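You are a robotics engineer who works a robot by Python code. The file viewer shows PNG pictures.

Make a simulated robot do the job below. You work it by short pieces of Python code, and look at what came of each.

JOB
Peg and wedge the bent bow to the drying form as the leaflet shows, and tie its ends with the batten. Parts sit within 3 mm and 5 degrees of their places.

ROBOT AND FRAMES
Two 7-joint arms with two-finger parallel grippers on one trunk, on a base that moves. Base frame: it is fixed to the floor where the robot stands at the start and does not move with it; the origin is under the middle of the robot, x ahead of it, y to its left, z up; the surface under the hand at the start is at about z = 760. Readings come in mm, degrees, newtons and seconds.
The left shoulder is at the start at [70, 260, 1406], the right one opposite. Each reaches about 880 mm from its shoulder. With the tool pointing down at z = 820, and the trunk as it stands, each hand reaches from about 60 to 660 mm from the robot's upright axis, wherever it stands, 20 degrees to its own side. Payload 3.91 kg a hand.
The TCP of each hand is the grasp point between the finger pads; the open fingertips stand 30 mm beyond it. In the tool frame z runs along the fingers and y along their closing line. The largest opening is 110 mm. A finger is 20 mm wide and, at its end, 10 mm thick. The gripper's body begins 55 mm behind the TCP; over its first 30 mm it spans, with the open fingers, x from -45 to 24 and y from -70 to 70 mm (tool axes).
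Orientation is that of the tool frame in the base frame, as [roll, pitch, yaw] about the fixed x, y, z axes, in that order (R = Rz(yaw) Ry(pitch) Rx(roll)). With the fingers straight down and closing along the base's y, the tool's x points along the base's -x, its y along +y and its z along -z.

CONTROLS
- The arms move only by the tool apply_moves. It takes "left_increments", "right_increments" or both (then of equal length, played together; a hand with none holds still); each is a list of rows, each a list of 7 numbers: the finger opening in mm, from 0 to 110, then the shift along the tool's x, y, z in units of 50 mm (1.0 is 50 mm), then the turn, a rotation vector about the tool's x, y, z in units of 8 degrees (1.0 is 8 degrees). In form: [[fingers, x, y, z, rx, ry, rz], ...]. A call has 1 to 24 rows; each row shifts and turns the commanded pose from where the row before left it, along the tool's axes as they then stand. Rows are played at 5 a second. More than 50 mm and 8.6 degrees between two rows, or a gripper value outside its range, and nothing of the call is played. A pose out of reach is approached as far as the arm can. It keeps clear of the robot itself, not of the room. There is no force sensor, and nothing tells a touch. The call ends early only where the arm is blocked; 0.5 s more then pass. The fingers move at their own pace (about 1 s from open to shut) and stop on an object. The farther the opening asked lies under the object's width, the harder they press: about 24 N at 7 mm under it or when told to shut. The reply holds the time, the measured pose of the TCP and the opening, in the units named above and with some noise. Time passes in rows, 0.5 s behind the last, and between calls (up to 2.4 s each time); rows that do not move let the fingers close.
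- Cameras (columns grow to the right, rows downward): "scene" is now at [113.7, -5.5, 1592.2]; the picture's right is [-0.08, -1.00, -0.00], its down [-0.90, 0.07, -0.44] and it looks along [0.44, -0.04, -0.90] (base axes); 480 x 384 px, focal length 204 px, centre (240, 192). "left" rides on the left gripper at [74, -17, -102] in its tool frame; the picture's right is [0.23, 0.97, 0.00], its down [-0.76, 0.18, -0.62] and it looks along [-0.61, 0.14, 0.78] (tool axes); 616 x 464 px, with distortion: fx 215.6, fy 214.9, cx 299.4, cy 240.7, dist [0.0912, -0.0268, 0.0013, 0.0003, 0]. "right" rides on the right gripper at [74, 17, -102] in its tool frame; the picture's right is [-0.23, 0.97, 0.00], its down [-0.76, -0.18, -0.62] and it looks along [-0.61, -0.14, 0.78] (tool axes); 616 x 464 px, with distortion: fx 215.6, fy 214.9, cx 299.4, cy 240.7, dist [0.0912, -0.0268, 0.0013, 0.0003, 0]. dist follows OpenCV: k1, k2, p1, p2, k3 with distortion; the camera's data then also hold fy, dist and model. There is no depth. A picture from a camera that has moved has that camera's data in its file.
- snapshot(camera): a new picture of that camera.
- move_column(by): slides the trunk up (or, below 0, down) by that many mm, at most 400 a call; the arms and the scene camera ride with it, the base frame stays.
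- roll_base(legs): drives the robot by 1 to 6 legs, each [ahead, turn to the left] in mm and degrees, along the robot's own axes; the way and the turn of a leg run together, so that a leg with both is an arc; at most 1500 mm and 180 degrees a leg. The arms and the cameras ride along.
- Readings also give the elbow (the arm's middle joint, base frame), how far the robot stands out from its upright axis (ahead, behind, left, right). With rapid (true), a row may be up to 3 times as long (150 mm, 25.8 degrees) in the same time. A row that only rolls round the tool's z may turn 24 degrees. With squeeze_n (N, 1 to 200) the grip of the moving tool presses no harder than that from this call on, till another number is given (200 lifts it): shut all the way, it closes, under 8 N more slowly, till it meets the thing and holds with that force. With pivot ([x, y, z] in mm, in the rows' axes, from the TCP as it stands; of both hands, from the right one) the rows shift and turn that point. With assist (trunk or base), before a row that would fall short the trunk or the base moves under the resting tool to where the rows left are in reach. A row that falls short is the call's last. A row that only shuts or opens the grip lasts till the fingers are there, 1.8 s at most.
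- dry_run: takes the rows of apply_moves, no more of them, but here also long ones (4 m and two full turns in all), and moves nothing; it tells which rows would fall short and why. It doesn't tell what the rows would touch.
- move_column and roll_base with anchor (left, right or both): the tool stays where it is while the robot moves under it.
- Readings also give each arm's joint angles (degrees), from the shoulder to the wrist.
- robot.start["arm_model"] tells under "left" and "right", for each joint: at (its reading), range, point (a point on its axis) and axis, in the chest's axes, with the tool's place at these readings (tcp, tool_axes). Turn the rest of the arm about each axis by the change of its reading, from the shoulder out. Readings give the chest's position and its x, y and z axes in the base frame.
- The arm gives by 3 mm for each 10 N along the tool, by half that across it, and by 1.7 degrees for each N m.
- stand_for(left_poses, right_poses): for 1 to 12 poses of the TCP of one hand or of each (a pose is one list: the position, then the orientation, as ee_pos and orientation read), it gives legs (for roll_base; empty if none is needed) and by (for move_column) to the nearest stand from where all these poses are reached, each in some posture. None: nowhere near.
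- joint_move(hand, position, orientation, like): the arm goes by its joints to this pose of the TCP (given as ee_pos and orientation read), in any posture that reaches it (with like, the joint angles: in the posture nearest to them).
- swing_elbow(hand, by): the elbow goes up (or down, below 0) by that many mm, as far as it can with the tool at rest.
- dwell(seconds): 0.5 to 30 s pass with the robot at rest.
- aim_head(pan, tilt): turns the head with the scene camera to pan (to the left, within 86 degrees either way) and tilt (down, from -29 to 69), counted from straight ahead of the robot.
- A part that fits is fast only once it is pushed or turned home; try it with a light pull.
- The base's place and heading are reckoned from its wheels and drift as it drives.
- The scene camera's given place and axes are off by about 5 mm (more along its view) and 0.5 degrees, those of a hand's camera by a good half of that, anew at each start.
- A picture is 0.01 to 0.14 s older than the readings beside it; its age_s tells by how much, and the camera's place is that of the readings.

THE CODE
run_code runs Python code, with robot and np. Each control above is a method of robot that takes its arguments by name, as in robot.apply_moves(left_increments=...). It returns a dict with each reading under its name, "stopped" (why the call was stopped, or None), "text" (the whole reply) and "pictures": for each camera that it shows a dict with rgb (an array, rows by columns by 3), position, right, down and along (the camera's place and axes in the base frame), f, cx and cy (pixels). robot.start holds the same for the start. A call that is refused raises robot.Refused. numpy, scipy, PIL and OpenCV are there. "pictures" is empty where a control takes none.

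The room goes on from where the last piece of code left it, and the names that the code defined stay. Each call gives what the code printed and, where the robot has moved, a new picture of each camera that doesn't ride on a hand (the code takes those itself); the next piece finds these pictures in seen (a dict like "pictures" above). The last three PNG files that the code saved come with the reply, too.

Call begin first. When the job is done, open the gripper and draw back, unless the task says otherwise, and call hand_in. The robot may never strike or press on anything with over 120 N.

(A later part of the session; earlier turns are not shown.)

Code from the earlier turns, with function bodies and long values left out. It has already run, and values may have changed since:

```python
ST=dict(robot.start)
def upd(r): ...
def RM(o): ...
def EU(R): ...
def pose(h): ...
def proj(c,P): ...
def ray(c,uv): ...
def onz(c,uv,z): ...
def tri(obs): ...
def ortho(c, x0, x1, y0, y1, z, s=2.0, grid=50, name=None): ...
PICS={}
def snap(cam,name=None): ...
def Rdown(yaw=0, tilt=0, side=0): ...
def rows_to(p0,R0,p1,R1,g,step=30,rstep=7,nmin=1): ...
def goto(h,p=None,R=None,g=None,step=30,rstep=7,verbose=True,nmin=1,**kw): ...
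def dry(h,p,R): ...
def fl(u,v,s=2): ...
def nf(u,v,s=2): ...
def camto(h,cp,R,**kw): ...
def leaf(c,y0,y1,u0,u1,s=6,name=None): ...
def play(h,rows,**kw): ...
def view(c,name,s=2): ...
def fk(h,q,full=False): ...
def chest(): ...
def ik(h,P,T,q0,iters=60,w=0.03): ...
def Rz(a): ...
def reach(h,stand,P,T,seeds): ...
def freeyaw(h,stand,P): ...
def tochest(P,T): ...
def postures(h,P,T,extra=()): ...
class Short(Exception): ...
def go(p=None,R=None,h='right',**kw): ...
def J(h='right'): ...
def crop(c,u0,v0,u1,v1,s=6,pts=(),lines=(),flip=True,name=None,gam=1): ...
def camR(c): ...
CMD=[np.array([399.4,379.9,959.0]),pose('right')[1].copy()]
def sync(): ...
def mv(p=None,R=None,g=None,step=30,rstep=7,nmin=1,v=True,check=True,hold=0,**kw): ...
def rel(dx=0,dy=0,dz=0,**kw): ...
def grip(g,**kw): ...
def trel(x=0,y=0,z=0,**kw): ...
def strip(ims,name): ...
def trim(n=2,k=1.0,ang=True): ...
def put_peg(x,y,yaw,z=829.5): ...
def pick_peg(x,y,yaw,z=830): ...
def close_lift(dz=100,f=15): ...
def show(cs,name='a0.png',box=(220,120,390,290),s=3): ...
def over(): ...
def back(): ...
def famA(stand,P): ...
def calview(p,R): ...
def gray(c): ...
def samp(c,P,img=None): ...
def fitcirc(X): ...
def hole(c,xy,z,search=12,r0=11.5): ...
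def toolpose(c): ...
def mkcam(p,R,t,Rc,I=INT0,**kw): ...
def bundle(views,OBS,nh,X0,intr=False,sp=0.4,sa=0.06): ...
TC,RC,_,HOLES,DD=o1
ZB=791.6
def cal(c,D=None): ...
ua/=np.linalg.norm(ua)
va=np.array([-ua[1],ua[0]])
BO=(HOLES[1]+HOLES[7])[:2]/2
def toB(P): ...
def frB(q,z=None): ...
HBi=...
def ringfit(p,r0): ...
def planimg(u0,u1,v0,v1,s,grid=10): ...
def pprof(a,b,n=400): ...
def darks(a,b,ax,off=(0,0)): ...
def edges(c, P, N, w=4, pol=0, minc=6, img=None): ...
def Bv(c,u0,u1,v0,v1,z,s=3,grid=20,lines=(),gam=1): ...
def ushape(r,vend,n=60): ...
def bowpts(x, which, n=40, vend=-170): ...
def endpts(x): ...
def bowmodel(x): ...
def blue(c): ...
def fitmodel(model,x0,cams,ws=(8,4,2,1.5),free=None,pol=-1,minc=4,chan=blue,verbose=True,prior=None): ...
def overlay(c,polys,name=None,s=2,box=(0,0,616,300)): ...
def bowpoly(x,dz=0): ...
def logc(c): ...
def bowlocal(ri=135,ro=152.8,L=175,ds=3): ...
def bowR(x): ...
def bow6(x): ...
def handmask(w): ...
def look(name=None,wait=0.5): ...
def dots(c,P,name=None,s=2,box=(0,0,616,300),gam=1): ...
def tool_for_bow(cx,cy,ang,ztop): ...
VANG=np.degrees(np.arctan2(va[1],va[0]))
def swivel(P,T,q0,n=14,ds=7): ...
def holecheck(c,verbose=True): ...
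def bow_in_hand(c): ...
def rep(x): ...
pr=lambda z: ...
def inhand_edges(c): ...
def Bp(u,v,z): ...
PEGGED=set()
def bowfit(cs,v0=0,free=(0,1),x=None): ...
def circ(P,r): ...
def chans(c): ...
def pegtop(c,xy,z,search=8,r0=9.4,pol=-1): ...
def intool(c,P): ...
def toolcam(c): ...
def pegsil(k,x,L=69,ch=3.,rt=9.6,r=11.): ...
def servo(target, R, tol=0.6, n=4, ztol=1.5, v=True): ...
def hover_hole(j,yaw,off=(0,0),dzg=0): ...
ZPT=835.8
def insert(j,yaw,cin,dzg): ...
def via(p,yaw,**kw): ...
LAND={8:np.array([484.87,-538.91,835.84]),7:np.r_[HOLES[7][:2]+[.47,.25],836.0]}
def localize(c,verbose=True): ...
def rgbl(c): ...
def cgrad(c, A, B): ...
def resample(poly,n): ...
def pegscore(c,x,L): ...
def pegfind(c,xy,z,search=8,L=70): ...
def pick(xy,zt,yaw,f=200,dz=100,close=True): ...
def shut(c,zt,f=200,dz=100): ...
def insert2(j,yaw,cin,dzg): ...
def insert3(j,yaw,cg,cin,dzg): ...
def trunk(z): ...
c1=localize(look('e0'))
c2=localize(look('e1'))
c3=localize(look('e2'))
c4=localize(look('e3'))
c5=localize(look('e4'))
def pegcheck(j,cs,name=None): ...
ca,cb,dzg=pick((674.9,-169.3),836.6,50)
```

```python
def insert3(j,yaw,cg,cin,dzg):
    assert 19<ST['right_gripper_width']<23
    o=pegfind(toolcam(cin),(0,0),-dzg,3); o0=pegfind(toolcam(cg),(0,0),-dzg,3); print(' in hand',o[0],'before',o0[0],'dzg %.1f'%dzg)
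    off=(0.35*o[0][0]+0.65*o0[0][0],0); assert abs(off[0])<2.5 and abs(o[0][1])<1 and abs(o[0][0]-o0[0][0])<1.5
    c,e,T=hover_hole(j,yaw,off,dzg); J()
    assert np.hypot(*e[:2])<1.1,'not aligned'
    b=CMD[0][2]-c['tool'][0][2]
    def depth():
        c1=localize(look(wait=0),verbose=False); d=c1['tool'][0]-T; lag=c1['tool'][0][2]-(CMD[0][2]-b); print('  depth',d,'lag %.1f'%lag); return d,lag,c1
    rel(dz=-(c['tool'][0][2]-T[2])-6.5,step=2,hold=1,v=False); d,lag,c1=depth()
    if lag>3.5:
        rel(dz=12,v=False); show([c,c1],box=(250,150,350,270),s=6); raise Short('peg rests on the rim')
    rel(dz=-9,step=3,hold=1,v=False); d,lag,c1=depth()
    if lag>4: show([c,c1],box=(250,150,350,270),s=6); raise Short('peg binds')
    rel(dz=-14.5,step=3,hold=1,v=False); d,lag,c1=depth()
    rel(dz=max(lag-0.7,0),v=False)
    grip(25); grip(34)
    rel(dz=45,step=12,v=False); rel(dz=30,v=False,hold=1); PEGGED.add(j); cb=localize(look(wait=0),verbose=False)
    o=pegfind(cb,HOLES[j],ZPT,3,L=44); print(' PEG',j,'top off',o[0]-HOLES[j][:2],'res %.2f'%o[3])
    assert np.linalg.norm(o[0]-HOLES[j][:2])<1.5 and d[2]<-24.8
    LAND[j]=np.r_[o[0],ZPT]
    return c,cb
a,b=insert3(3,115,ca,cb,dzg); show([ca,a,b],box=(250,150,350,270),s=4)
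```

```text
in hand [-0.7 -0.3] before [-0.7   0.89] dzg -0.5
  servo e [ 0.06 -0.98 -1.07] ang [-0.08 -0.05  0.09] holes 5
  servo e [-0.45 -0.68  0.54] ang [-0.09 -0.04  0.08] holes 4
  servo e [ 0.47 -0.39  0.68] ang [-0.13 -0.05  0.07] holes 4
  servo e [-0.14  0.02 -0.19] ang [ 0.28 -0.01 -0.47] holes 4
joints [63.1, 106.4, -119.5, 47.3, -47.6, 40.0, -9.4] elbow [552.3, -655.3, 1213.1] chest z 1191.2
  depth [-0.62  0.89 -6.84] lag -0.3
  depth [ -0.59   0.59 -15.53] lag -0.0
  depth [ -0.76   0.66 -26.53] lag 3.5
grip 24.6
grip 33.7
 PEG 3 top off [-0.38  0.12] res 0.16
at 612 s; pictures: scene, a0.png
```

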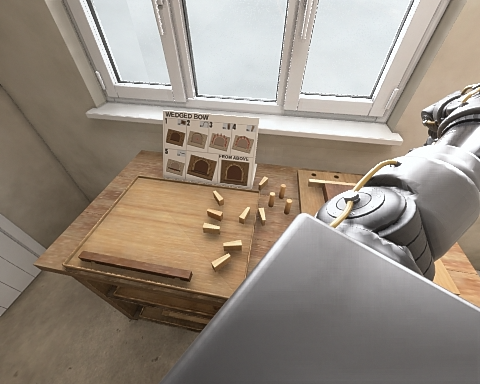

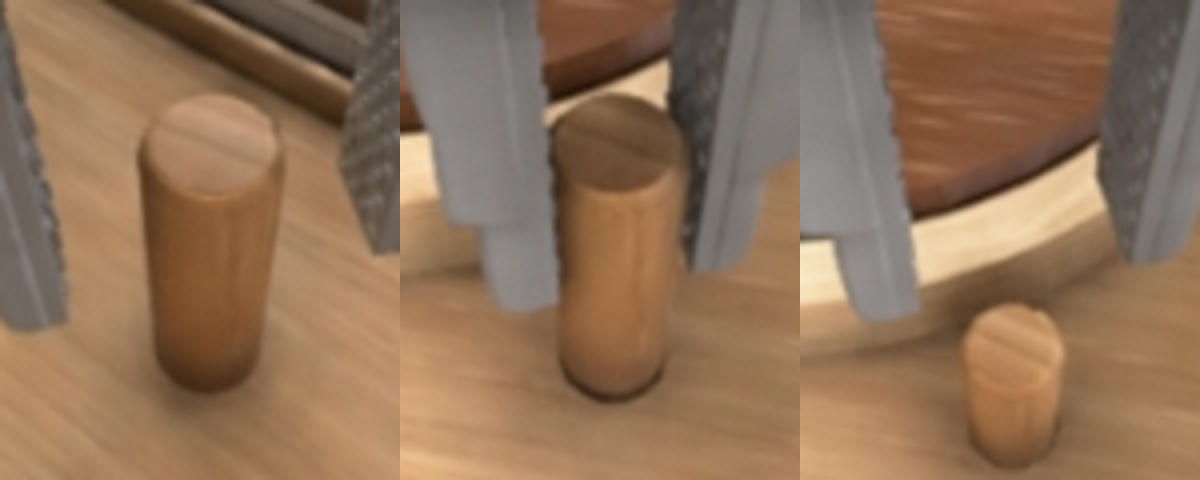

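```python
via([740,-600,925],70); via([720,-400,920],45)
ca,cb,dzg=pick((739.3,-338.2),831.4,40,dz=90); J()
via([780,-560,920],10); J()
for z in (900,860,832): print(z,dry('right',np.r_[HOLES[2][:2],z],Rdown(-15)))
a,b=insert3(2,-15,ca,cb,dzg); show([ca,a,b],box=(250,150,350,270),s=4)
```

```text
hover: peg [ 739.57 -337.68] r 9.5 n 48 res 0.14 q 2.19
 at grip: in tool [ 0.28 -0.98 -0.76] r 9.7 n 40 res 0.16 q 1.78
grip 26.8
grip 20.8
joints [-21.1, 104.1, 2.6, 97.0, -69.5, 10.8, 123.0] elbow [616.0, -531.8, 1259.8] chest z 1184.8
joints [20.4, 112.3, -63.7, 83.3, -50.4, 25.2, 127.0] elbow [570.2, -605.2, 1301.1] chest z 1185.3
900 every row is in reach
860 every row is in reach
832 every row is in reach
 in hand [0.4  0.37] before [-0.29 -1.02] dzg -0.8
  servo e [-0.19 -0.38  2.16] ang [-0.4  -0.15 -0.19] holes 3
  servo e [ 0.59  0.59 -0.69] ang [ 0.14 -0.02  0.33] holes 3
  servo e [0.43 0.43 0.96] ang [ 0.03 -0.11  0.38] holes 2
  servo e [ 0.51  0.76 -1.32] ang [ 0.01  0.43 -0.15] holes 3
  servo e [ 0.05 -0.47  0.53] ang [ 0.08 -0.05 -0.2 ] holes 3
joints [26.0, 96.2, -88.5, 39.3, -44.0, 48.1, 130.3] elbow [597.5, -593.8, 1195.9] chest z 1186.0
  depth [ 0.09  0.21 -6.55] lag -0.0
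  depth [  0.23   0.16 -15.61] lag -0.1
  depth [  0.07   0.03 -25.77] lag 4.2
grip 24.8
grip 33.7
 PEG 2 top off [0.32 0.57] res 0.19
at 637 s; pictures: scene, hov.png, a0.png
```

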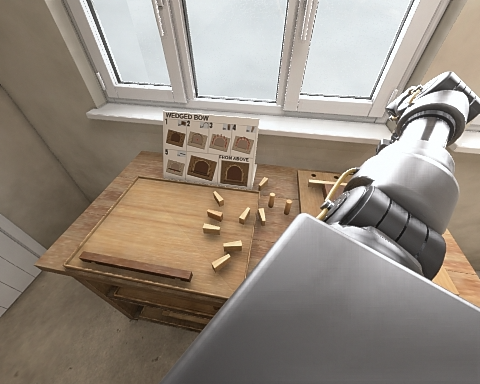

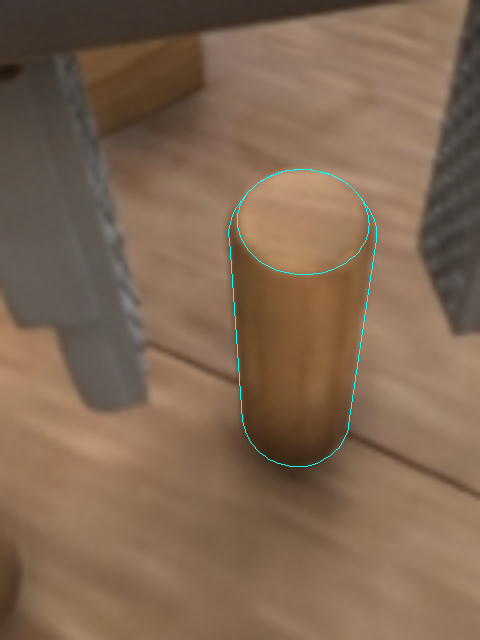

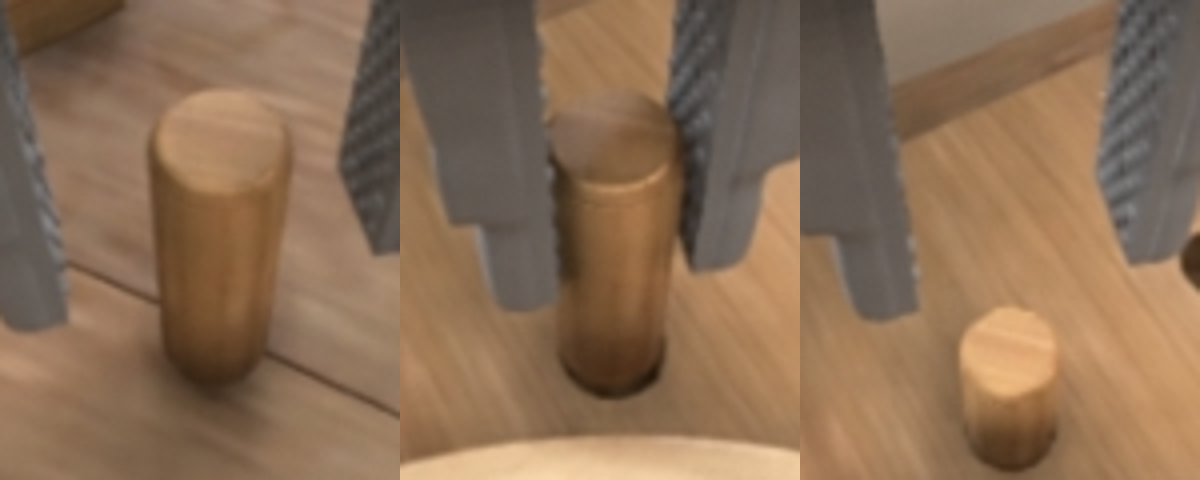

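```python
via([770,-560,920],15); via([700,-380,920],40); J()
ca,cb,dzg=pick((683.7,-298.8),831.4,40,dz=90); J()
via([790,-520,920],10); J()
a,b=insert3(1,3,ca,cb,dzg); show([ca,a,b],box=(250,150,350,270),s=4)
```

```text
joints [14.4, 103.3, -31.2, 108.3, -70.4, 7.3, 125.2] elbow [596.3, -578.5, 1260.5] chest z 1186.2
 hover: peg [ 683.54 -298.15] r 9.6 n 48 res 0.15 q 2.33
 at grip: in tool [-0.05  0.55 -0.33] r 9.4 n 47 res 0.10 q 1.88
grip 26.8
grip 20.6
joints [-26.1, 107.6, 7.3, 110.3, -65.8, 7.8, 138.1] elbow [619.0, -513.1, 1275.9] chest z 1183.9
joints [15.1, 109.8, -54.2, 83.0, -53.9, 23.4, 130.0] elbow [580.9, -591.0, 1293.9] chest z 1187.1
 in hand [-0.67  0.16] before [0.28 0.52] dzg -0.0
  servo e [0.45 0.86 0.67] ang [-0.07  0.03  0.2 ] holes 4
  servo e [ 0.33  1.2  -0.16] ang [-0.13  0.07  0.18] holes 3
  servo e [0.45 0.18 0.4 ] ang [-0.13  0.    0.17] holes 3
joints [-8.9, 97.5, -43.2, 47.5, -51.0, 38.7, 117.4] elbow [611.6, -568.2, 1210.7] chest z 1186.5
  depth [ 0.38 -0.37 -6.47] lag 0.0
  depth [  0.51  -0.2  -15.31] lag 0.2
  depth [  0.29  -0.02 -24.99] lag 5.0
grip 25.0
grip 33.9
 PEG 1 top off [0.22 0.84] res 0.20
at 660 s; pictures: scene, hov.png, a0.png
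```

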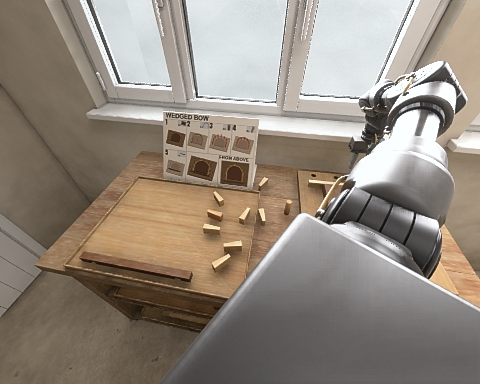

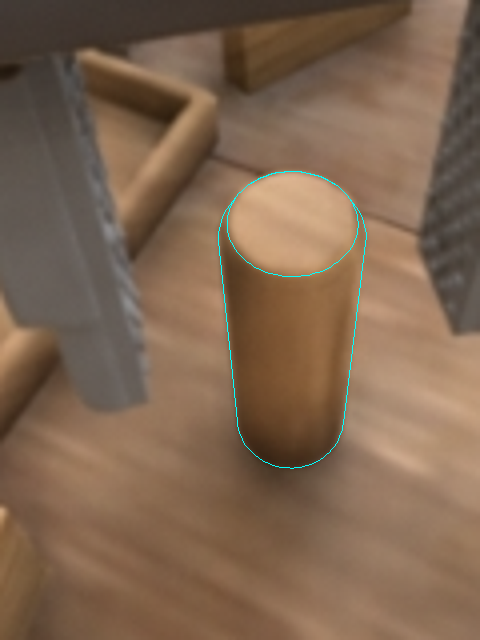

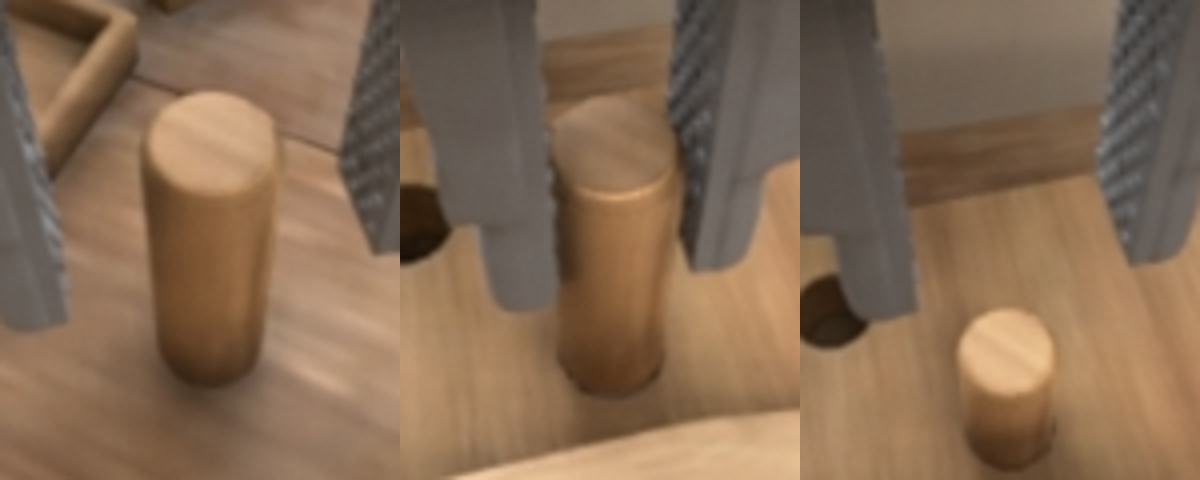

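```python
via([770,-520,920],15); via([680,-400,920],40); J()
ca,cb,dzg=pick((658.5,-363.7),831.4,40,dz=90); J()
via([790,-480,920],10); J()
a,b=insert3(0,3,ca,cb,dzg); show([ca,a,b],box=(250,150,350,270),s=4)
via([740,-600,980],10); s1=localize(look('s1'))
via([660,-660,1000],60); s2=localize(look('s2'))
view(s2,'a1.png')
```

```text
joints [15.8, 109.3, -40.8, 114.6, -60.7, 6.9, 128.3] elbow [583.2, -588.9, 1295.6] chest z 1185.9
 hover: peg [ 658.44 -362.98] r 9.4 n 46 res 0.16 q 2.25
 at grip: in tool [ 1.11  1.12 -1.33] r 9.3 n 45 res 0.23 q 1.82
 at grip: in tool [ 0.13 -0.86  0.17] r 9.3 n 47 res 0.17 q 1.88
grip 26.8
grip 20.8
joints [12.5, 103.6, -28.1, 118.6, -70.4, 4.4, 135.3] elbow [599.5, -574.7, 1265.9] chest z 1186.7
joints [14.1, 105.9, -43.7, 82.9, -62.9, 18.9, 130.4] elbow [587.8, -588.2, 1274.7] chest z 1186.7
 in hand [0.24 0.48] before [ 0.2  -0.96] dzg 0.6
  servo e [ 0.18 -0.16  0.26] ang [0.12 0.19 0.3 ] holes 2
  servo e [ 0.77 -0.27 -0.08] ang [0.08 0.21 0.22] holes 2
  servo e [ 0.01 -0.54  0.15] ang [ 0.05  0.1  -0.32] holes 2
joints [-19.7, 97.0, -15.3, 57.3, -62.6, 23.8, 121.3] elbow [616.7, -554.6, 1209.2] chest z 1186.1
  depth [-0.15  0.49 -6.2 ] lag 0.3
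  depth [  0.87  -0.46 -16.2 ] lag -0.7
  depth [ -0.25   0.49 -25.68] lag 4.3
grip 24.8
grip 33.6
 PEG 0 top off [-0.04  0.61] res 0.19
 marks ['p1', 9, 11] shift [-0.1   0.03  0.96  0.02 -0.02 -0.05] res 0.34
 marks ['p2', 'p3', 'p4', 'p7', 11, 13, 14] shift [-0.24  0.87 -0.06  0.05  0.05  0.06] res 0.73
at 689 s; pictures: scene, hov.png, a0.png, a1.png
```

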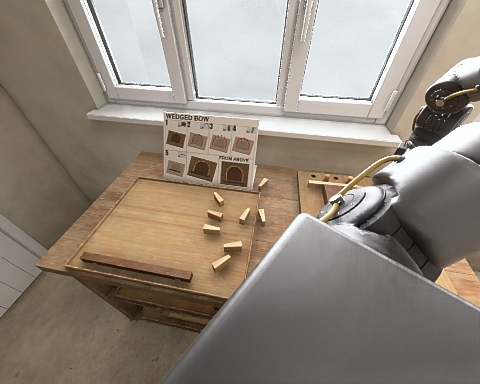

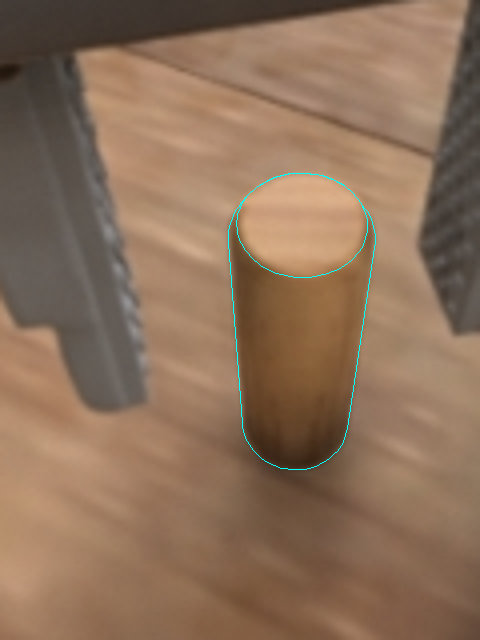

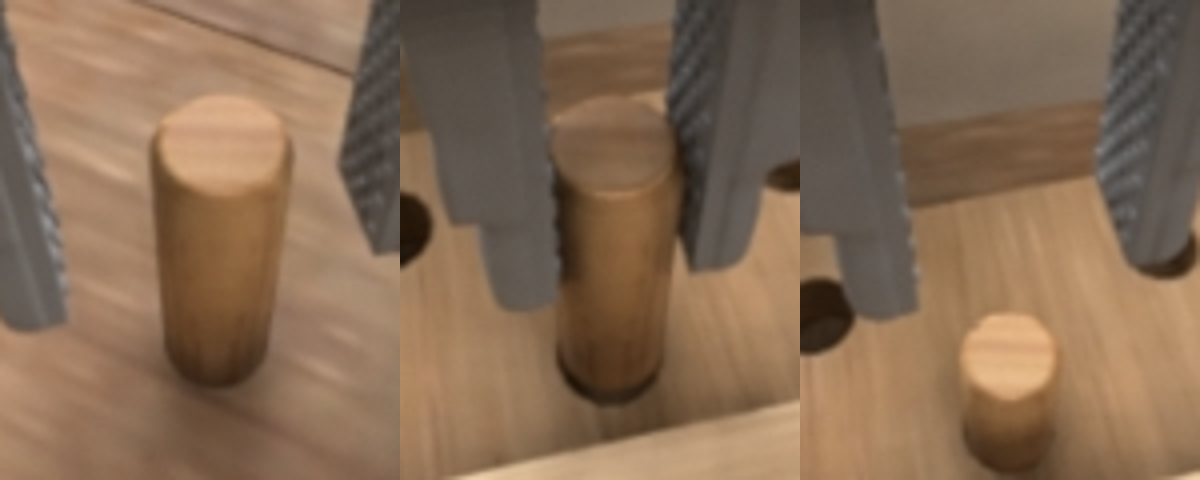

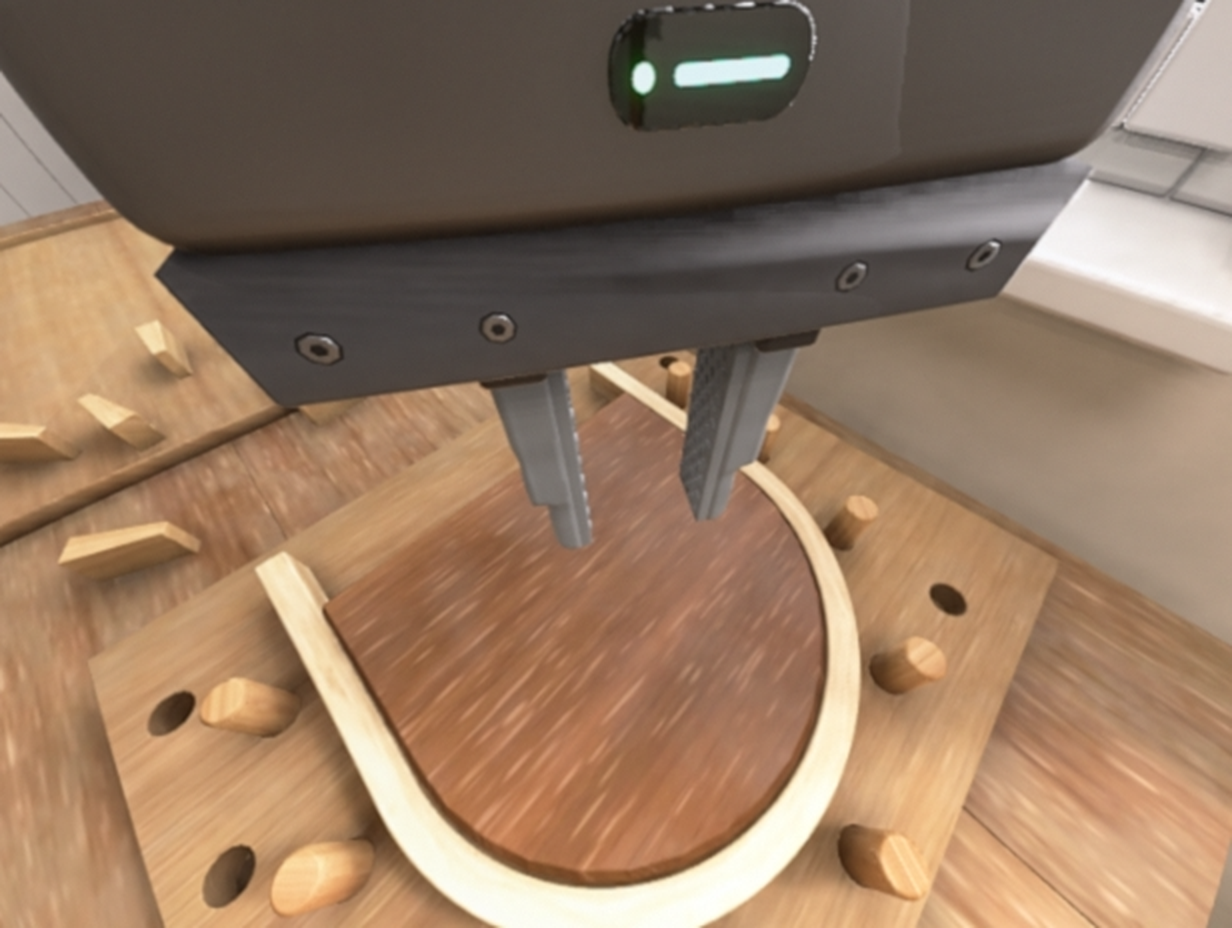

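```python
trunk(1270)
via([620,-420,930],60); J()
WV=[]
for p,y in [([500,-290,930],70),([500,-130,930],80),([620,-170,930],60),([680,-60,930],60),([790,-240,930],20)]:
    try: mv(p,Rdown(y),g=90,step=40,v=False,hold=1)
    except Short as e: print(p,str(e)[:160]); continue
    J(); WV.append(look())
strip([ortho(c,350,860,-400,0,795,1.3) for c in WV[:3]],'a0.png'); strip([ortho(c,350,860,-400,0,795,1.3) for c in WV[3:]],'a1.png')
```

```text
joints [38.9, 128.5, -94.2, 103.5, -37.8, 18.5, 73.9] elbow [478.8, -677.3, 1427.8] chest z 1264.2
joints [33.9, 104.5, -66.2, 124.0, -57.2, -6.6, 111.5] elbow [581.3, -613.2, 1328.0] chest z 1264.2
joints [70.9, 75.2, -87.7, 142.8, -83.9, -15.9, 147.9] elbow [638.4, -476.2, 1229.6] chest z 1268.1
joints [96.0, 50.1, -113.9, 121.6, -71.1, -6.6, 140.8] elbow [631.2, -308.2, 1275.8] chest z 1260.9
joints [94.3, 63.1, -112.5, 105.7, -71.3, -3.0, 132.8] elbow [646.8, -393.1, 1275.9] chest z 1271.3
joints [90.7, 45.5, -111.3, 71.7, -70.2, 6.9, 118.4] elbow [625.0, -279.6, 1273.6] chest z 1279.8
joints [87.6, 66.8, -106.1, 67.6, -72.8, 5.9, 133.0] elbow [646.6, -417.1, 1266.1] chest z 1280.9
at 704 s; pictures: scene, a0.png, a1.png
```

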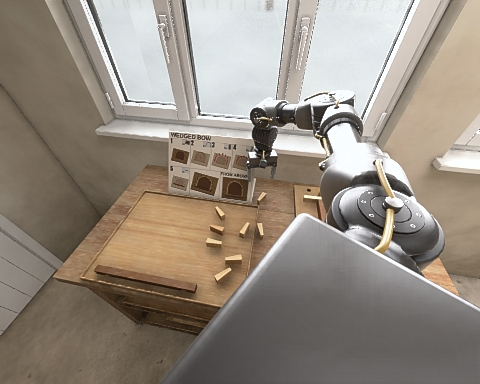

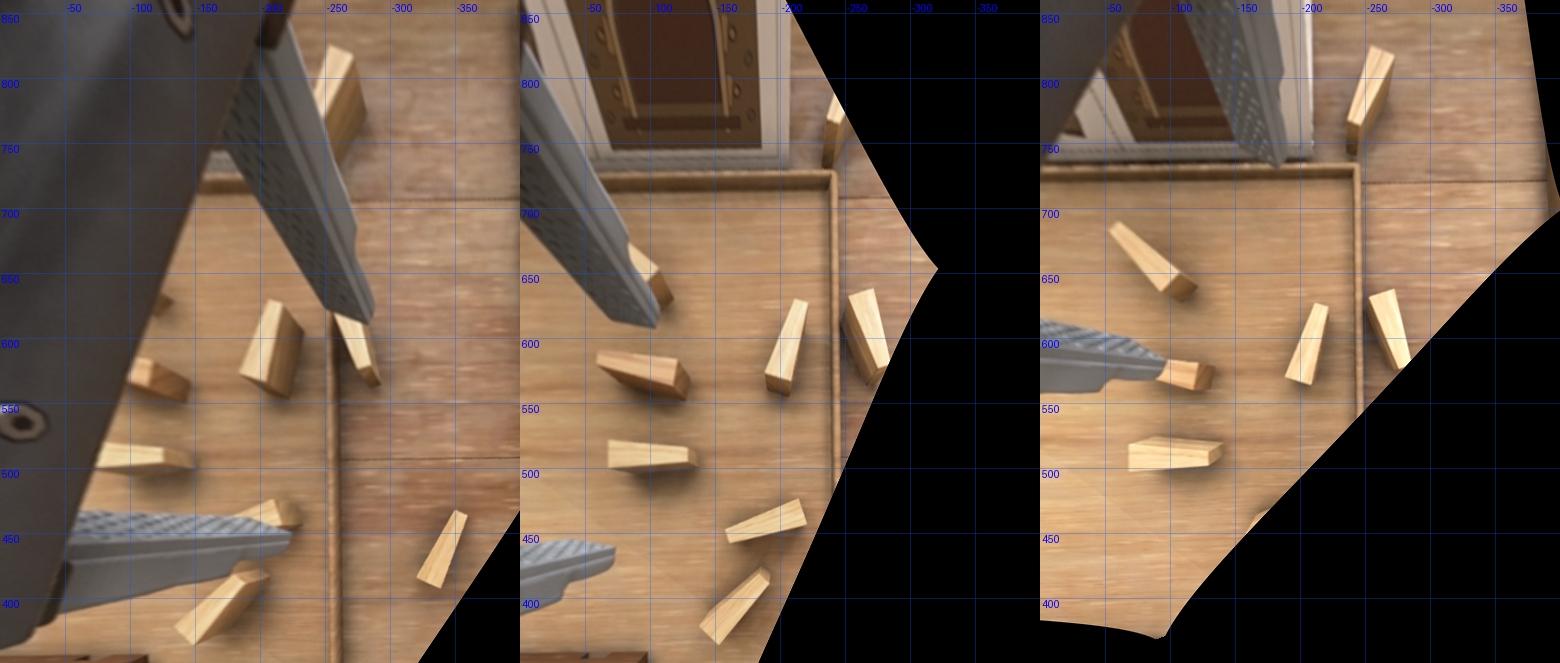

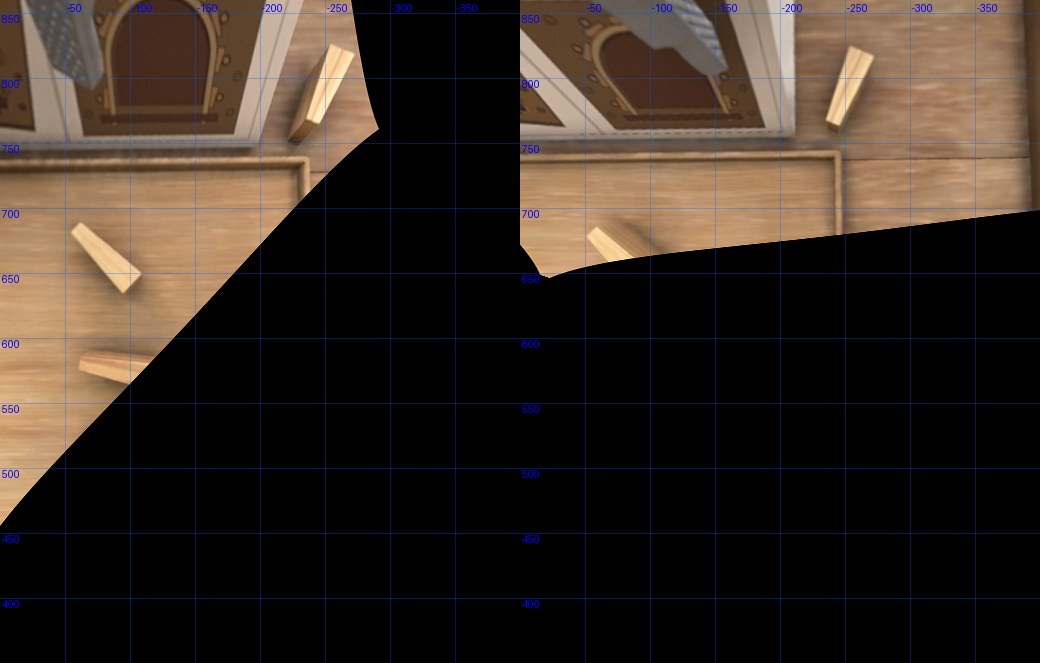

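```python
def wcorn(x):
    # x: cx,cy,direction of the thin end,ztop,L,thick,thin,skew thick,skew thin
    L,a,b,s1,s2=x[4:9]
    q=np.array([(-L/2+s1,a/2),(L/2+s2,b/2),(L/2-s2,-b/2),(-L/2-s1,-a/2)])
    return np.c_[x[:2]+q@Rz(x[2])[:2,:2].T,np.full(4,x[3])]
def wmodel(x):
    C=wcorn(x); P=[];N=[]
    for i,n in enumerate((28,6,28,11)):
        A,B=C[i],C[(i+1)%4]; l=np.linalg.norm(B-A); t=np.linspace(1.5/l,1-1.5/l,n)[:,None]; d=(B-A)/l
        P.append(A+t*(B-A)); N.append(np.tile([-d[1],d[0],0],(n,1)))
    return np.vstack(P),np.vstack(N)
def wg(thick,thin,z): 
    thick=np.array(thick,float);thin=np.array(thin,float); d=thin-thick
    return np.r_[(thick+thin)/2,np.degrees(np.arctan2(d[1],d[0])),z,60,20,10,0,0]
WG={1:wg((636,-263),(579,-280),795),2:wg((568,-200),(626,-216),800),3:wg((572,-118),(583,-59),800),4:wg((510,-69),(508,-129),800),5:wg((466,-216),(447,-159),800),6:wg((372,-146),(415,-187),800),7:wg((643,-101),(685,-58),800),8:wg((821,-263),(766,-241),795),9:wg((412,-329),(465,-355),795)}
allv=WV+[PICS[k] for k in('w0','w1','w3','w4','q0','q1','q2')]
for k in('w0','w1','w3','w4'): PICS[k]['mask']=handmask(50)
def visible(c,P):
    uv=proj(c,P)
    if not np.all((uv[:,0]>4)&(uv[:,0]<611)&(uv[:,1]>4)&(uv[:,1]<459)): return False
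    return not c['mask'][uv[:,1].astype(int),uv[:,0].astype(int)].any()
for k,x in WG.items():
    cs=[c for c in allv if visible(c,wmodel(x)[0]) and np.linalg.norm(c['position'][:2]-x[:2])<230]
    y=fitmodel(wmodel,x,cs,ws=(5,3,2),free=[0,1,2,3] if len(cs)>1 else [0,1,2],minc=3,chan=logc,verbose=False)
    print(k,len(cs),end=' '); WG[k]=fitmodel(wmodel,y,cs,ws=(2,1.5),free=range(9) if len(cs)>1 else [0,1,2,4,5,6,7,8],minc=3,chan=logc)
```

```text
1 2 fit [ 605.77 -270.   -162.22  790.87   59.98   21.59   12.     -0.33    0.14] n 142 med 0.1
2 6 fit [ 595.32 -207.93  -17.31  801.35   60.15   21.29   11.11   -0.1    -0.19] n 435 med 0.36
3 4 fit [576.18 -92.66  78.91 801.3   60.07  21.25  11.1    0.31  -0.4 ] n 284 med 0.18
4 4 fit [ 509.27 -101.81  -90.46  802.06   60.2    21.09   11.17    0.08   -0.  ] n 292 med 0.09
5 3 fit [ 457.14 -188.7   108.25  801.83   60.     21.     11.11   -0.19   -0.15] n 219 med 0.12
6 1 fit [ 394.55 -167.3   -44.24  800.     60.16   21.29   11.08   -0.05   -0.14] n 73 med 0.04
7 3 fit [662.4  -81.87  45.18 800.27  60.31  21.43  11.08  -0.06  -0.08] n 219 med 0.16
8 4 fit [ 793.38 -252.01  157.85  794.28   60.8    20.87   11.67    0.69    0.18] n 285 med 0.24
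9 1 fit [ 438.59 -342.2   -25.03  795.     60.22   21.15   11.08   -0.17   -0.07] n 73 med 0.05
at 704 s; pictures: none, as the robot has not moved
```

```python
WS=[60.1,21.15,11.1,0,0]; HW=34.7; ZTRAY=766.7; ZTAB=761.0; DEP=14; OFFX=6.5; WA=np.degrees(np.arctan(5/60))
for k in WG: WG[k]=np.r_[WG[k][:3],(ZTAB if k in(1,8,9) else ZTRAY)+HW,WS]
YAW=[20.]
def goy(p,yaw,step=40,**kw):
    # move with a continuous yaw
    p0=CMD[0].copy(); p=np.array(p,float); y0=YAW[0]; n=int(max(1,np.ceil(abs(yaw-y0)/85)))
    for i in range(1,n+1):
        y=y0+(yaw-y0)*i/n; mv(p0+(p-p0)*i/n,Rdown(y),step=step,rstep=8,v=False,**kw); YAW[0]=y
def wfit(c,x,ws=(3,2,1.3),name=None,free=(0,1,2)):
    y=fitmodel(wmodel,x,[c],ws=ws,free=list(free),minc=2.5,chan=logc,verbose=False)
    P,N=wmodel(y); t,ok,b=edges(c,P,N,1.5,-1,2.5,logc(c)); good=ok&(abs(t)<0.5)
    q=[int(good[s].sum()) for s in(slice(0,28),slice(28,34),slice(34,62),slice(62,73))]
    if name:
        u,v=proj(c,y[[0,1,3]])[0].astype(int); C=wcorn(y); u0,v0=max(u-90,0),max(v-60,0)
        I=crop(c,u0,v0,min(u0+180,616),v0+110,4,lines=[proj(c,np.vstack([np.linspace(C[i],C[(i+1)%4],8) for i in range(4)]))],gam=.8); PICS[name]=I
    return y,q
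def wgrip(x,s):
    yaw=x[2]-90*s; f=Rz(yaw)[:,0]
    return np.r_[x[:2]-f[:2]*OFFX*s,x[3]+DEP],yaw
def near(a,ref): return a+360*np.round((ref-a)/360)
def wapproach(k,s,yref,g=78):
    x=WG[k]; p,yaw=wgrip(x,s); yaw=near(yaw,yref)
    goy(p+[0,0,85],yaw,g=g); goy(p+[0,0,38],yaw,step=20,hold=1); trim(1,.7)
    c=look(wait=0); x,q=wfit(c,x,(4,2.5,1.3),'wa'); print(' hover fit',x[:3],q)
    assert q[0]+q[2]>=24 and np.linalg.norm(x[:2]-WG[k][:2])<4 and abs(x[2]-WG[k][2])<4
    p,yaw=wgrip(x,s); yaw=near(yaw,yref); d=p-c['tool'][0]
    goy(np.r_[CMD[0][:2]+d[:2],p[2]],yaw,step=10,hold=1)
    for it in range(3):
        c=look(wait=0); x,q=wfit(c,x,name='wb'); p,yaw=wgrip(x,s); e=p-c['tool'][0]; R=c['tool'][1]
        da=(yaw-np.degrees(np.arctan2(-R[1,0],-R[0,0]))+180)%360-180; print(' at grip',x[:3],q,'err tool',R.T@e,'dang %.2f'%da)
        assert q[0]+q[2]>=24 and np.linalg.norm(e)<5
        if np.linalg.norm(e[:2])<1.1 and abs(e[2])<1.3 and abs(da)<0.8: break
        YAW[0]+=da; mv(CMD[0]+e,Rdown(YAW[0]),v=False,hold=1)
    WG[k]=x; strip([PICS['wa'],PICS['wb']],'a0.png'); J(); return c
goy([640,-330,930],90); trunk(1370)
goy([520,-340,920],200); J()
cg=wapproach(9,1,245)
```

```text
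joints [79.9, 81.8, -117.3, 107.1, -54.3, -11.5, 83.0] elbow [628.8, -517.7, 1339.7] chest z 1364.1
joints [76.8, 78.0, -125.2, 127.4, -49.8, -29.5, -9.5] elbow [633.5, -499.7, 1320.3] chest z 1366.1
 hover fit [ 438.9  -342.73  -24.92] [28, 6, 28, 11]
 at grip [ 440.34 -342.43  -24.99] [27, 5, 28, 11] err tool [-0.06  0.12  1.06] dang 0.01
joints [51.7, 61.1, -122.0, 117.3, -30.4, -42.3, -56.4] elbow [620.3, -428.3, 1228.5] chest z 1368.5
at 716 s; pictures: scene, a0.png
```

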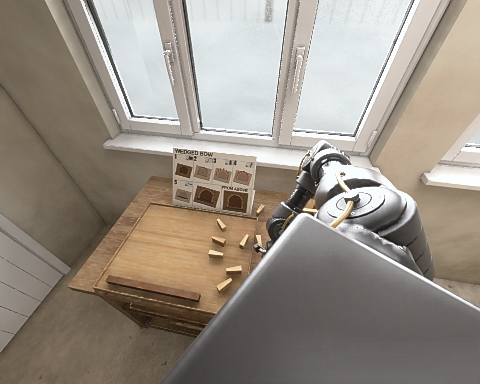

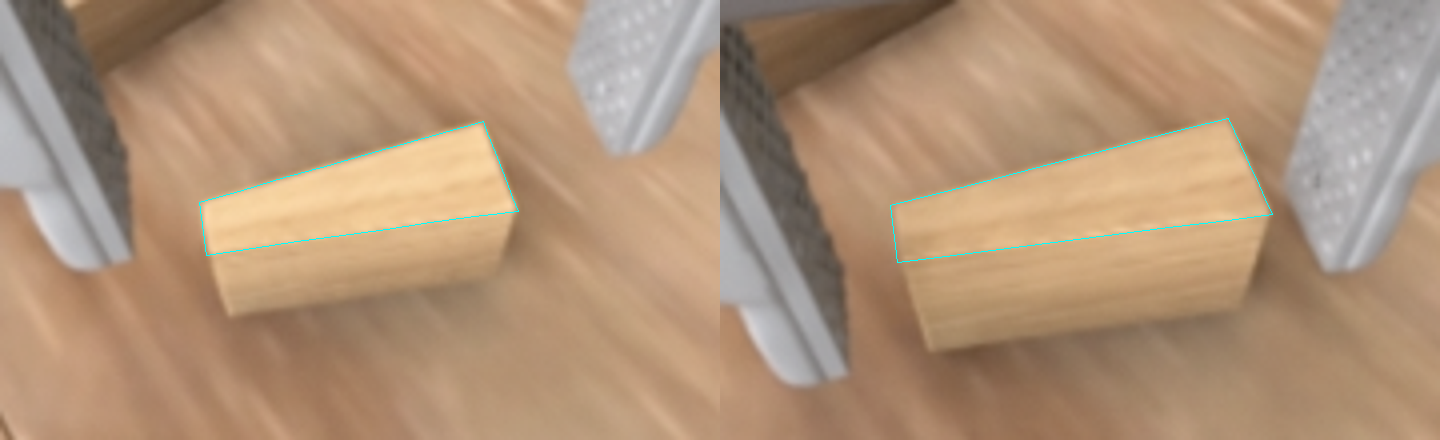

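```python
def wshut(k,s,cg,dz=100):
    grip(66); grip(0,squeeze_n=200); c1=look(wait=0); w=ST['right_gripper_width']; assert 57<w<61.5,'no wedge'
    zt=WG[k][3]-(cg['tool'][0][2]+c1['tool'][0][2])/2
    x0=np.r_[OFFX*s,0,90*s,zt,WS]
    xa,qa=wfit(toolcam(cg),x0); xb,qb=wfit(toolcam(c1),x0,name='wc')
    rel(dz=dz,step=20,v=False); c2=look(wait=0); xc,qc=wfit(toolcam(c2),xb,name='wd')
    xz,_=wfit(toolcam(cg),xa,ws=(1.3,1.3),free=(0,1,2,3))
    print(' in hand: open',xa[:4],qa,'\n  shut',xb[:4],qb,'\n  lifted',xc[:4],qc,'\n  free z',xz[:4])
    strip([PICS['wc'],PICS['wd']],'a0.png')
    return xa,xb,xc
xa,xb_,xc=wshut(9,1,cg)
```

```text
grip 66.4
grip 59.0
 in hand: open [  6.93  -0.14  90.15 -15.49] [27, 6, 28, 11] 
  shut [  6.56   1.17  90.04 -15.49] [24, 1, 23, 6] 
  lifted [  6.5    1.61  89.71 -15.49] [4, 0, 21, 7] 
  free z [  7.03  -0.18  90.15 -15.63]
at 719 s; pictures: scene, a0.png
```

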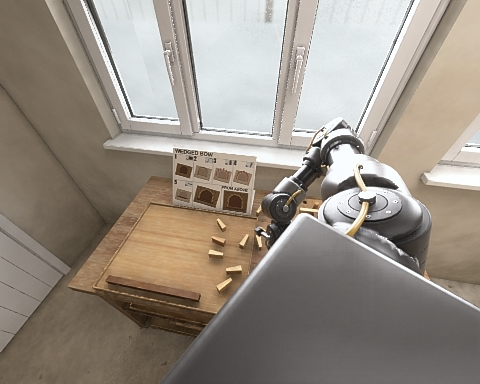

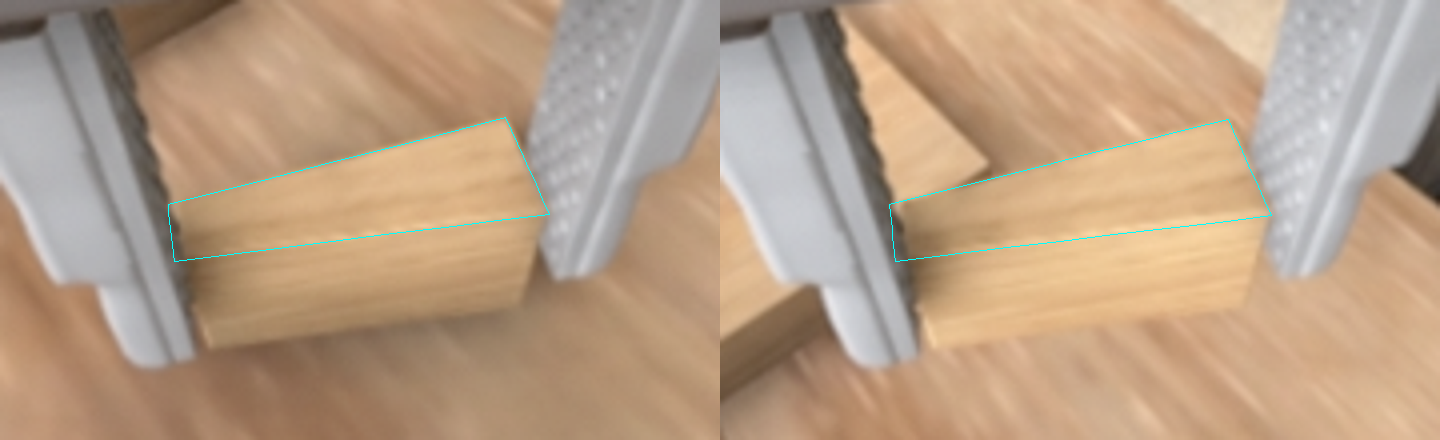

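```python
def nrm(j):
    q=HBi[j]; n=np.array([np.sign(q[0]),0.]) if q[1]<1 else q/np.linalg.norm(q)
    nw=n@np.array([ua,va]); return nw,np.array([nw[1],-nw[0]])
RC0=161.25; ZW=ZB+HW
def wtarget(j,t=0,dr=0):
    n,tg=nrm(j); c0=frB(HBi[j])[0]
    return np.r_[c0-(180.73-RC0-dr)*n+t*tg,np.degrees(np.arctan2(n[1],n[0]))-90-WA,ZW,WS]
def werr(j,x):
    n,tg=nrm(j); x0=wtarget(j); d=x[:2]-x0[:2]; return np.array([d@tg,d@n,(x[2]-x0[2]+180)%360-180])
def wtool(x,s,ih):
    yaw=x[2]-90*s; f=Rz(yaw)[:2,0]; return np.r_[x[:2]-f*ih[0],x[3]-ih[3]],yaw
def bowgap(c,j):
    # radial offset of the bow's top face near peg j, from both of its edges
    x=np.r_[BO,VANG,821.4,0,0]; P,N=bow6(x); n,tg=nrm(j); c0=frB(HBi[j])[0]
    m=(np.abs((P[:,:2]-c0)@tg)<45)&(np.linalg.norm(P[:,:2]-c0,axis=1)<80)&(np.abs(N[:,:2]@n)>.8)
    P,N=P[m],N[m]; t,ok,b=edges(c,P,N,2,-1,3,logc(c)); uv=np.clip(np.nan_to_num(proj(c,P)).round().astype(int),0,[615,463]); ok&=~c['mask'][uv[:,1],uv[:,0]]
    out=N[:,:2]@n>0
    return [(round(float(np.median(t[ok&s]))*sg,2),int((ok&s).sum())) if (ok&s).sum()>3 else None for s,sg in((out,1),(~out,-1))]
BACK=16
def whover(j,s,ih,yref,dr=1.35):
    p,yaw=wtool(wtarget(j,-BACK,dr),s,ih); yaw=near(yaw,yref)
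    goy(p+[0,0,90],yaw); goy(p+[0,0,62],yaw,step=15,hold=1); trim(1,.7)
    c,e=servo(p+[0,0,62],Rdown(yaw),tol=1,n=2); print(' bow edges (outer, inner)',bowgap(c,j))
    rel(dz=-12+e[2],step=6,v=False,hold=1)
    c,e=servo(p+[0,0,50],Rdown(yaw),tol=.7); print(' bow edges (outer, inner)',bowgap(c,j)); J()
    return c,p,yaw
def wpoly(x,dz=0):
    C=wcorn(x)+[0,0,dz]; return np.vstack([np.linspace(C[i],C[(i+1)%4],8) for i in range(4)])
ih=np.r_[7.0,0,90,-15.6,WS]
goy([520,-420,920],130); goy([500,-500,925],20); J()
c,p,yaw=whover(8,1,ih,0)
crop(c,180,90,440,290,4,lines=[proj(c,wpoly(wtarget(8,-BACK,1.35),-4.7))],name='a0.png',gam=.8)
```

```text
joints [56.2, 102.0, -125.3, 129.7, -24.7, -30.1, 136.4] elbow [568.0, -637.2, 1380.9] chest z 1366.1
  servo e [ 0.73 -0.24 -1.27] ang [ 0.05 -0.04 -0.29] holes 4
 bow edges (outer, inner) [(-0.75, 13), None]
  servo e [-0.22  0.38  0.16] ang [ 0.02 -0.01 -0.3 ] holes 4
 bow edges (outer, inner) [(-0.92, 11), None]
joints [45.9, 96.2, -135.3, 120.2, -0.8, -25.9, 148.8] elbow [584.8, -617.6, 1373.8] chest z 1376.9
at 731 s; pictures: scene, a0.png
```

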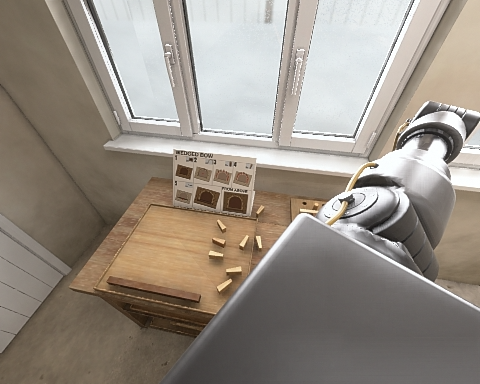

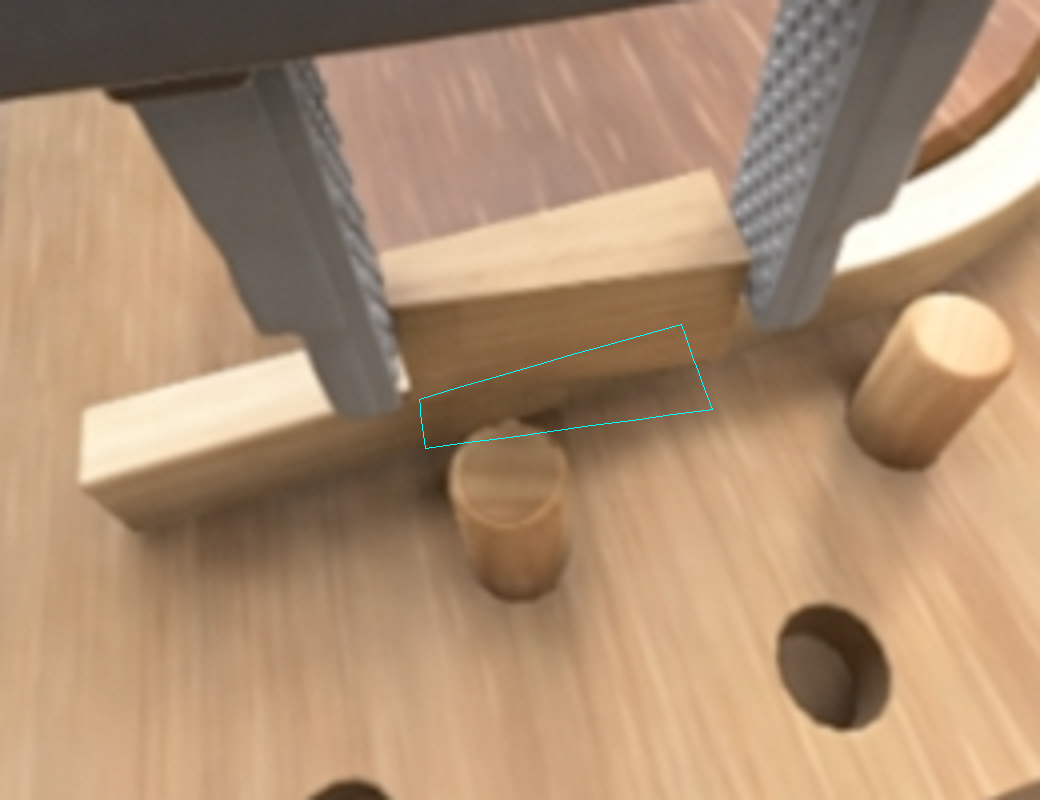

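```python
def wlower(j,s,ih,c,p):
    b=CMD[0][2]-c['tool'][0][2]
    for zz in(23,3):
        mv(np.r_[CMD[0][:2],p[2]+zz+b],step=3,hold=1,v=False); c1=localize(look(wait=0),verbose=False); d=c1['tool'][0]-p; n,tg=nrm(j)
        print('  t %.2f r %.2f z %.2f (asked %d) marks %d'%(d[:2]@tg,d[:2]@n,d[2],zz,c1['nh']))
        if d[2]-zz>3.2:
            rel(dz=15,v=False); show([c1],box=(200,120,420,290),s=4); raise Short('wedge rests on something')
    return c1
c1=wlower(8,1,ih,c,p)
crop(c1,180,90,440,290,4,lines=[proj(c1,wpoly(wtarget(8,-BACK,1.35),3))],name='a0.png',gam=.8)
```

```text
t -0.74 r -0.06 z 23.55 (asked 23) marks 5
  t -0.32 r -0.44 z 3.23 (asked 3) marks 4
at 735 s; pictures: scene, a0.png
```

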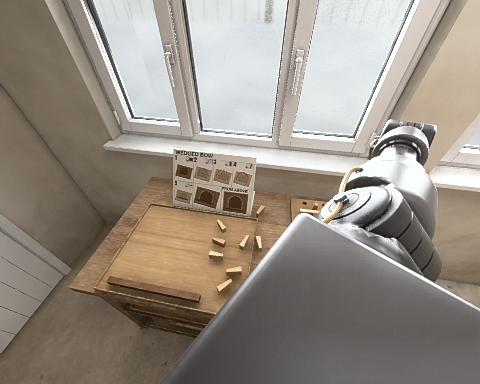

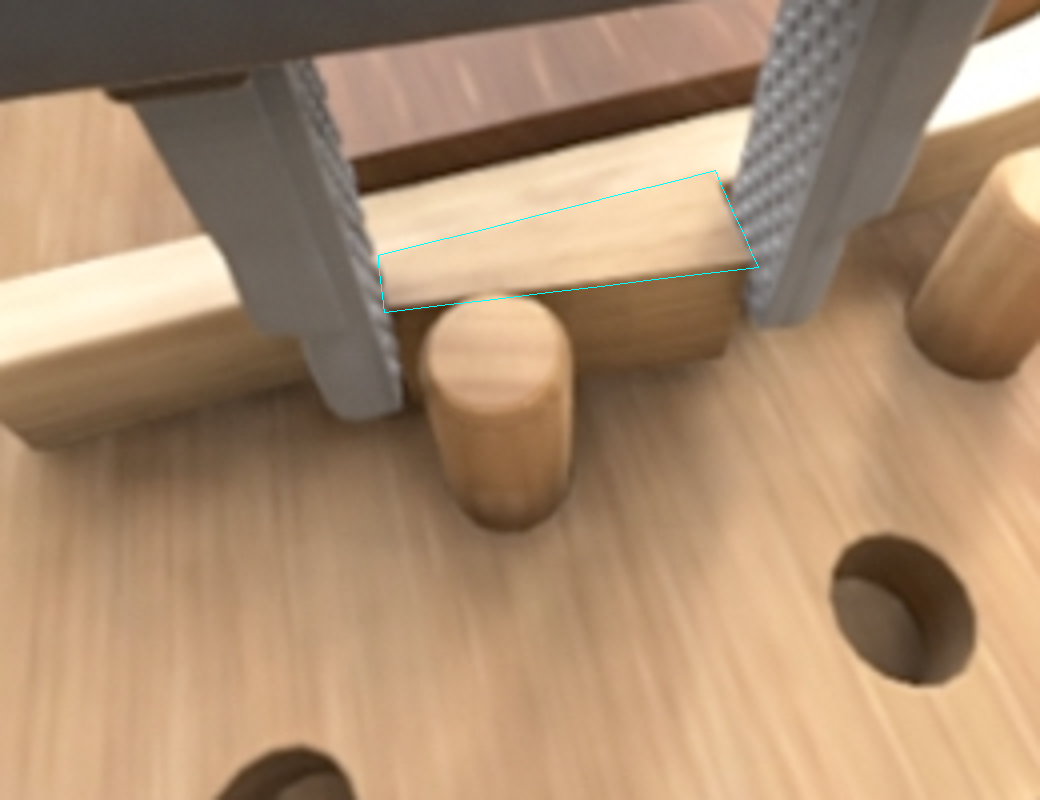

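```python
TT=0.5; WPLACED={}
def wslide(j,s,ih,c1):
    n,tg=nrm(j); pf,yaw=wtool(wtarget(j,TT,0),s,ih); b=CMD[0]-c1['tool'][0]
    mv(np.r_[CMD[0][:2],pf[2]+0.3+b[2]],step=1.5,v=False)
    mv(pf+b+[0,0,0.3]-np.r_[tg,0]*1.5,step=2,hold=1,v=False)
    tot=0
    for it in range(4):
        c=localize(look(wait=0),verbose=False); d=c['tool'][0]-pf; print('  t %.2f r %.2f z %.2f marks %d'%(d[:2]@tg,d[:2]@n,d[2],c['nh']))
        et=-d[:2]@tg
        if (et<0.7 and d[2]<0.9) or it==3 or tot>4: break
        mv(CMD[0]+np.r_[tg*max(min(et*.8,2),0),-max(d[2]-0.3,0)],step=1,hold=1,v=False); tot+=max(et*.8,0)
    return c
def wrelease(j,s):
    grip(63.5); grip(68); ca=localize(look(wait=0),verbose=False)
    rel(dz=30,step=8,v=False); rel(dz=50,v=False,hold=1,g=90); cb=localize(look(wait=0),verbose=False)
    x,q=wfit(cb,wtarget(j),(3,2,1.3),'we'); print(' WEDGE',j,'t,r,ang',werr(j,x),q,'marks',cb['nh'],'bow',bowgap(cb,j)); WPLACED[j]=x
    strip([crop(ca,200,120,420,290,3),PICS['we']],'a0.png'); return ca,cb
c=wslide(8,1,ih,c1); ca,cb=wrelease(8,1)
```

```text
t -2.10 r 0.05 z 0.52 marks 3
  t -0.41 r -0.19 z -0.11 marks 5
grip 64.0
grip 67.8
 WEDGE 8 t,r,ang [ 0.59 -0.39  0.52] [20, 6, 0, 11] marks 4 bow [(-0.7, 10), (-0.57, 30)]
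at 742 s; pictures: scene, a0.png
```

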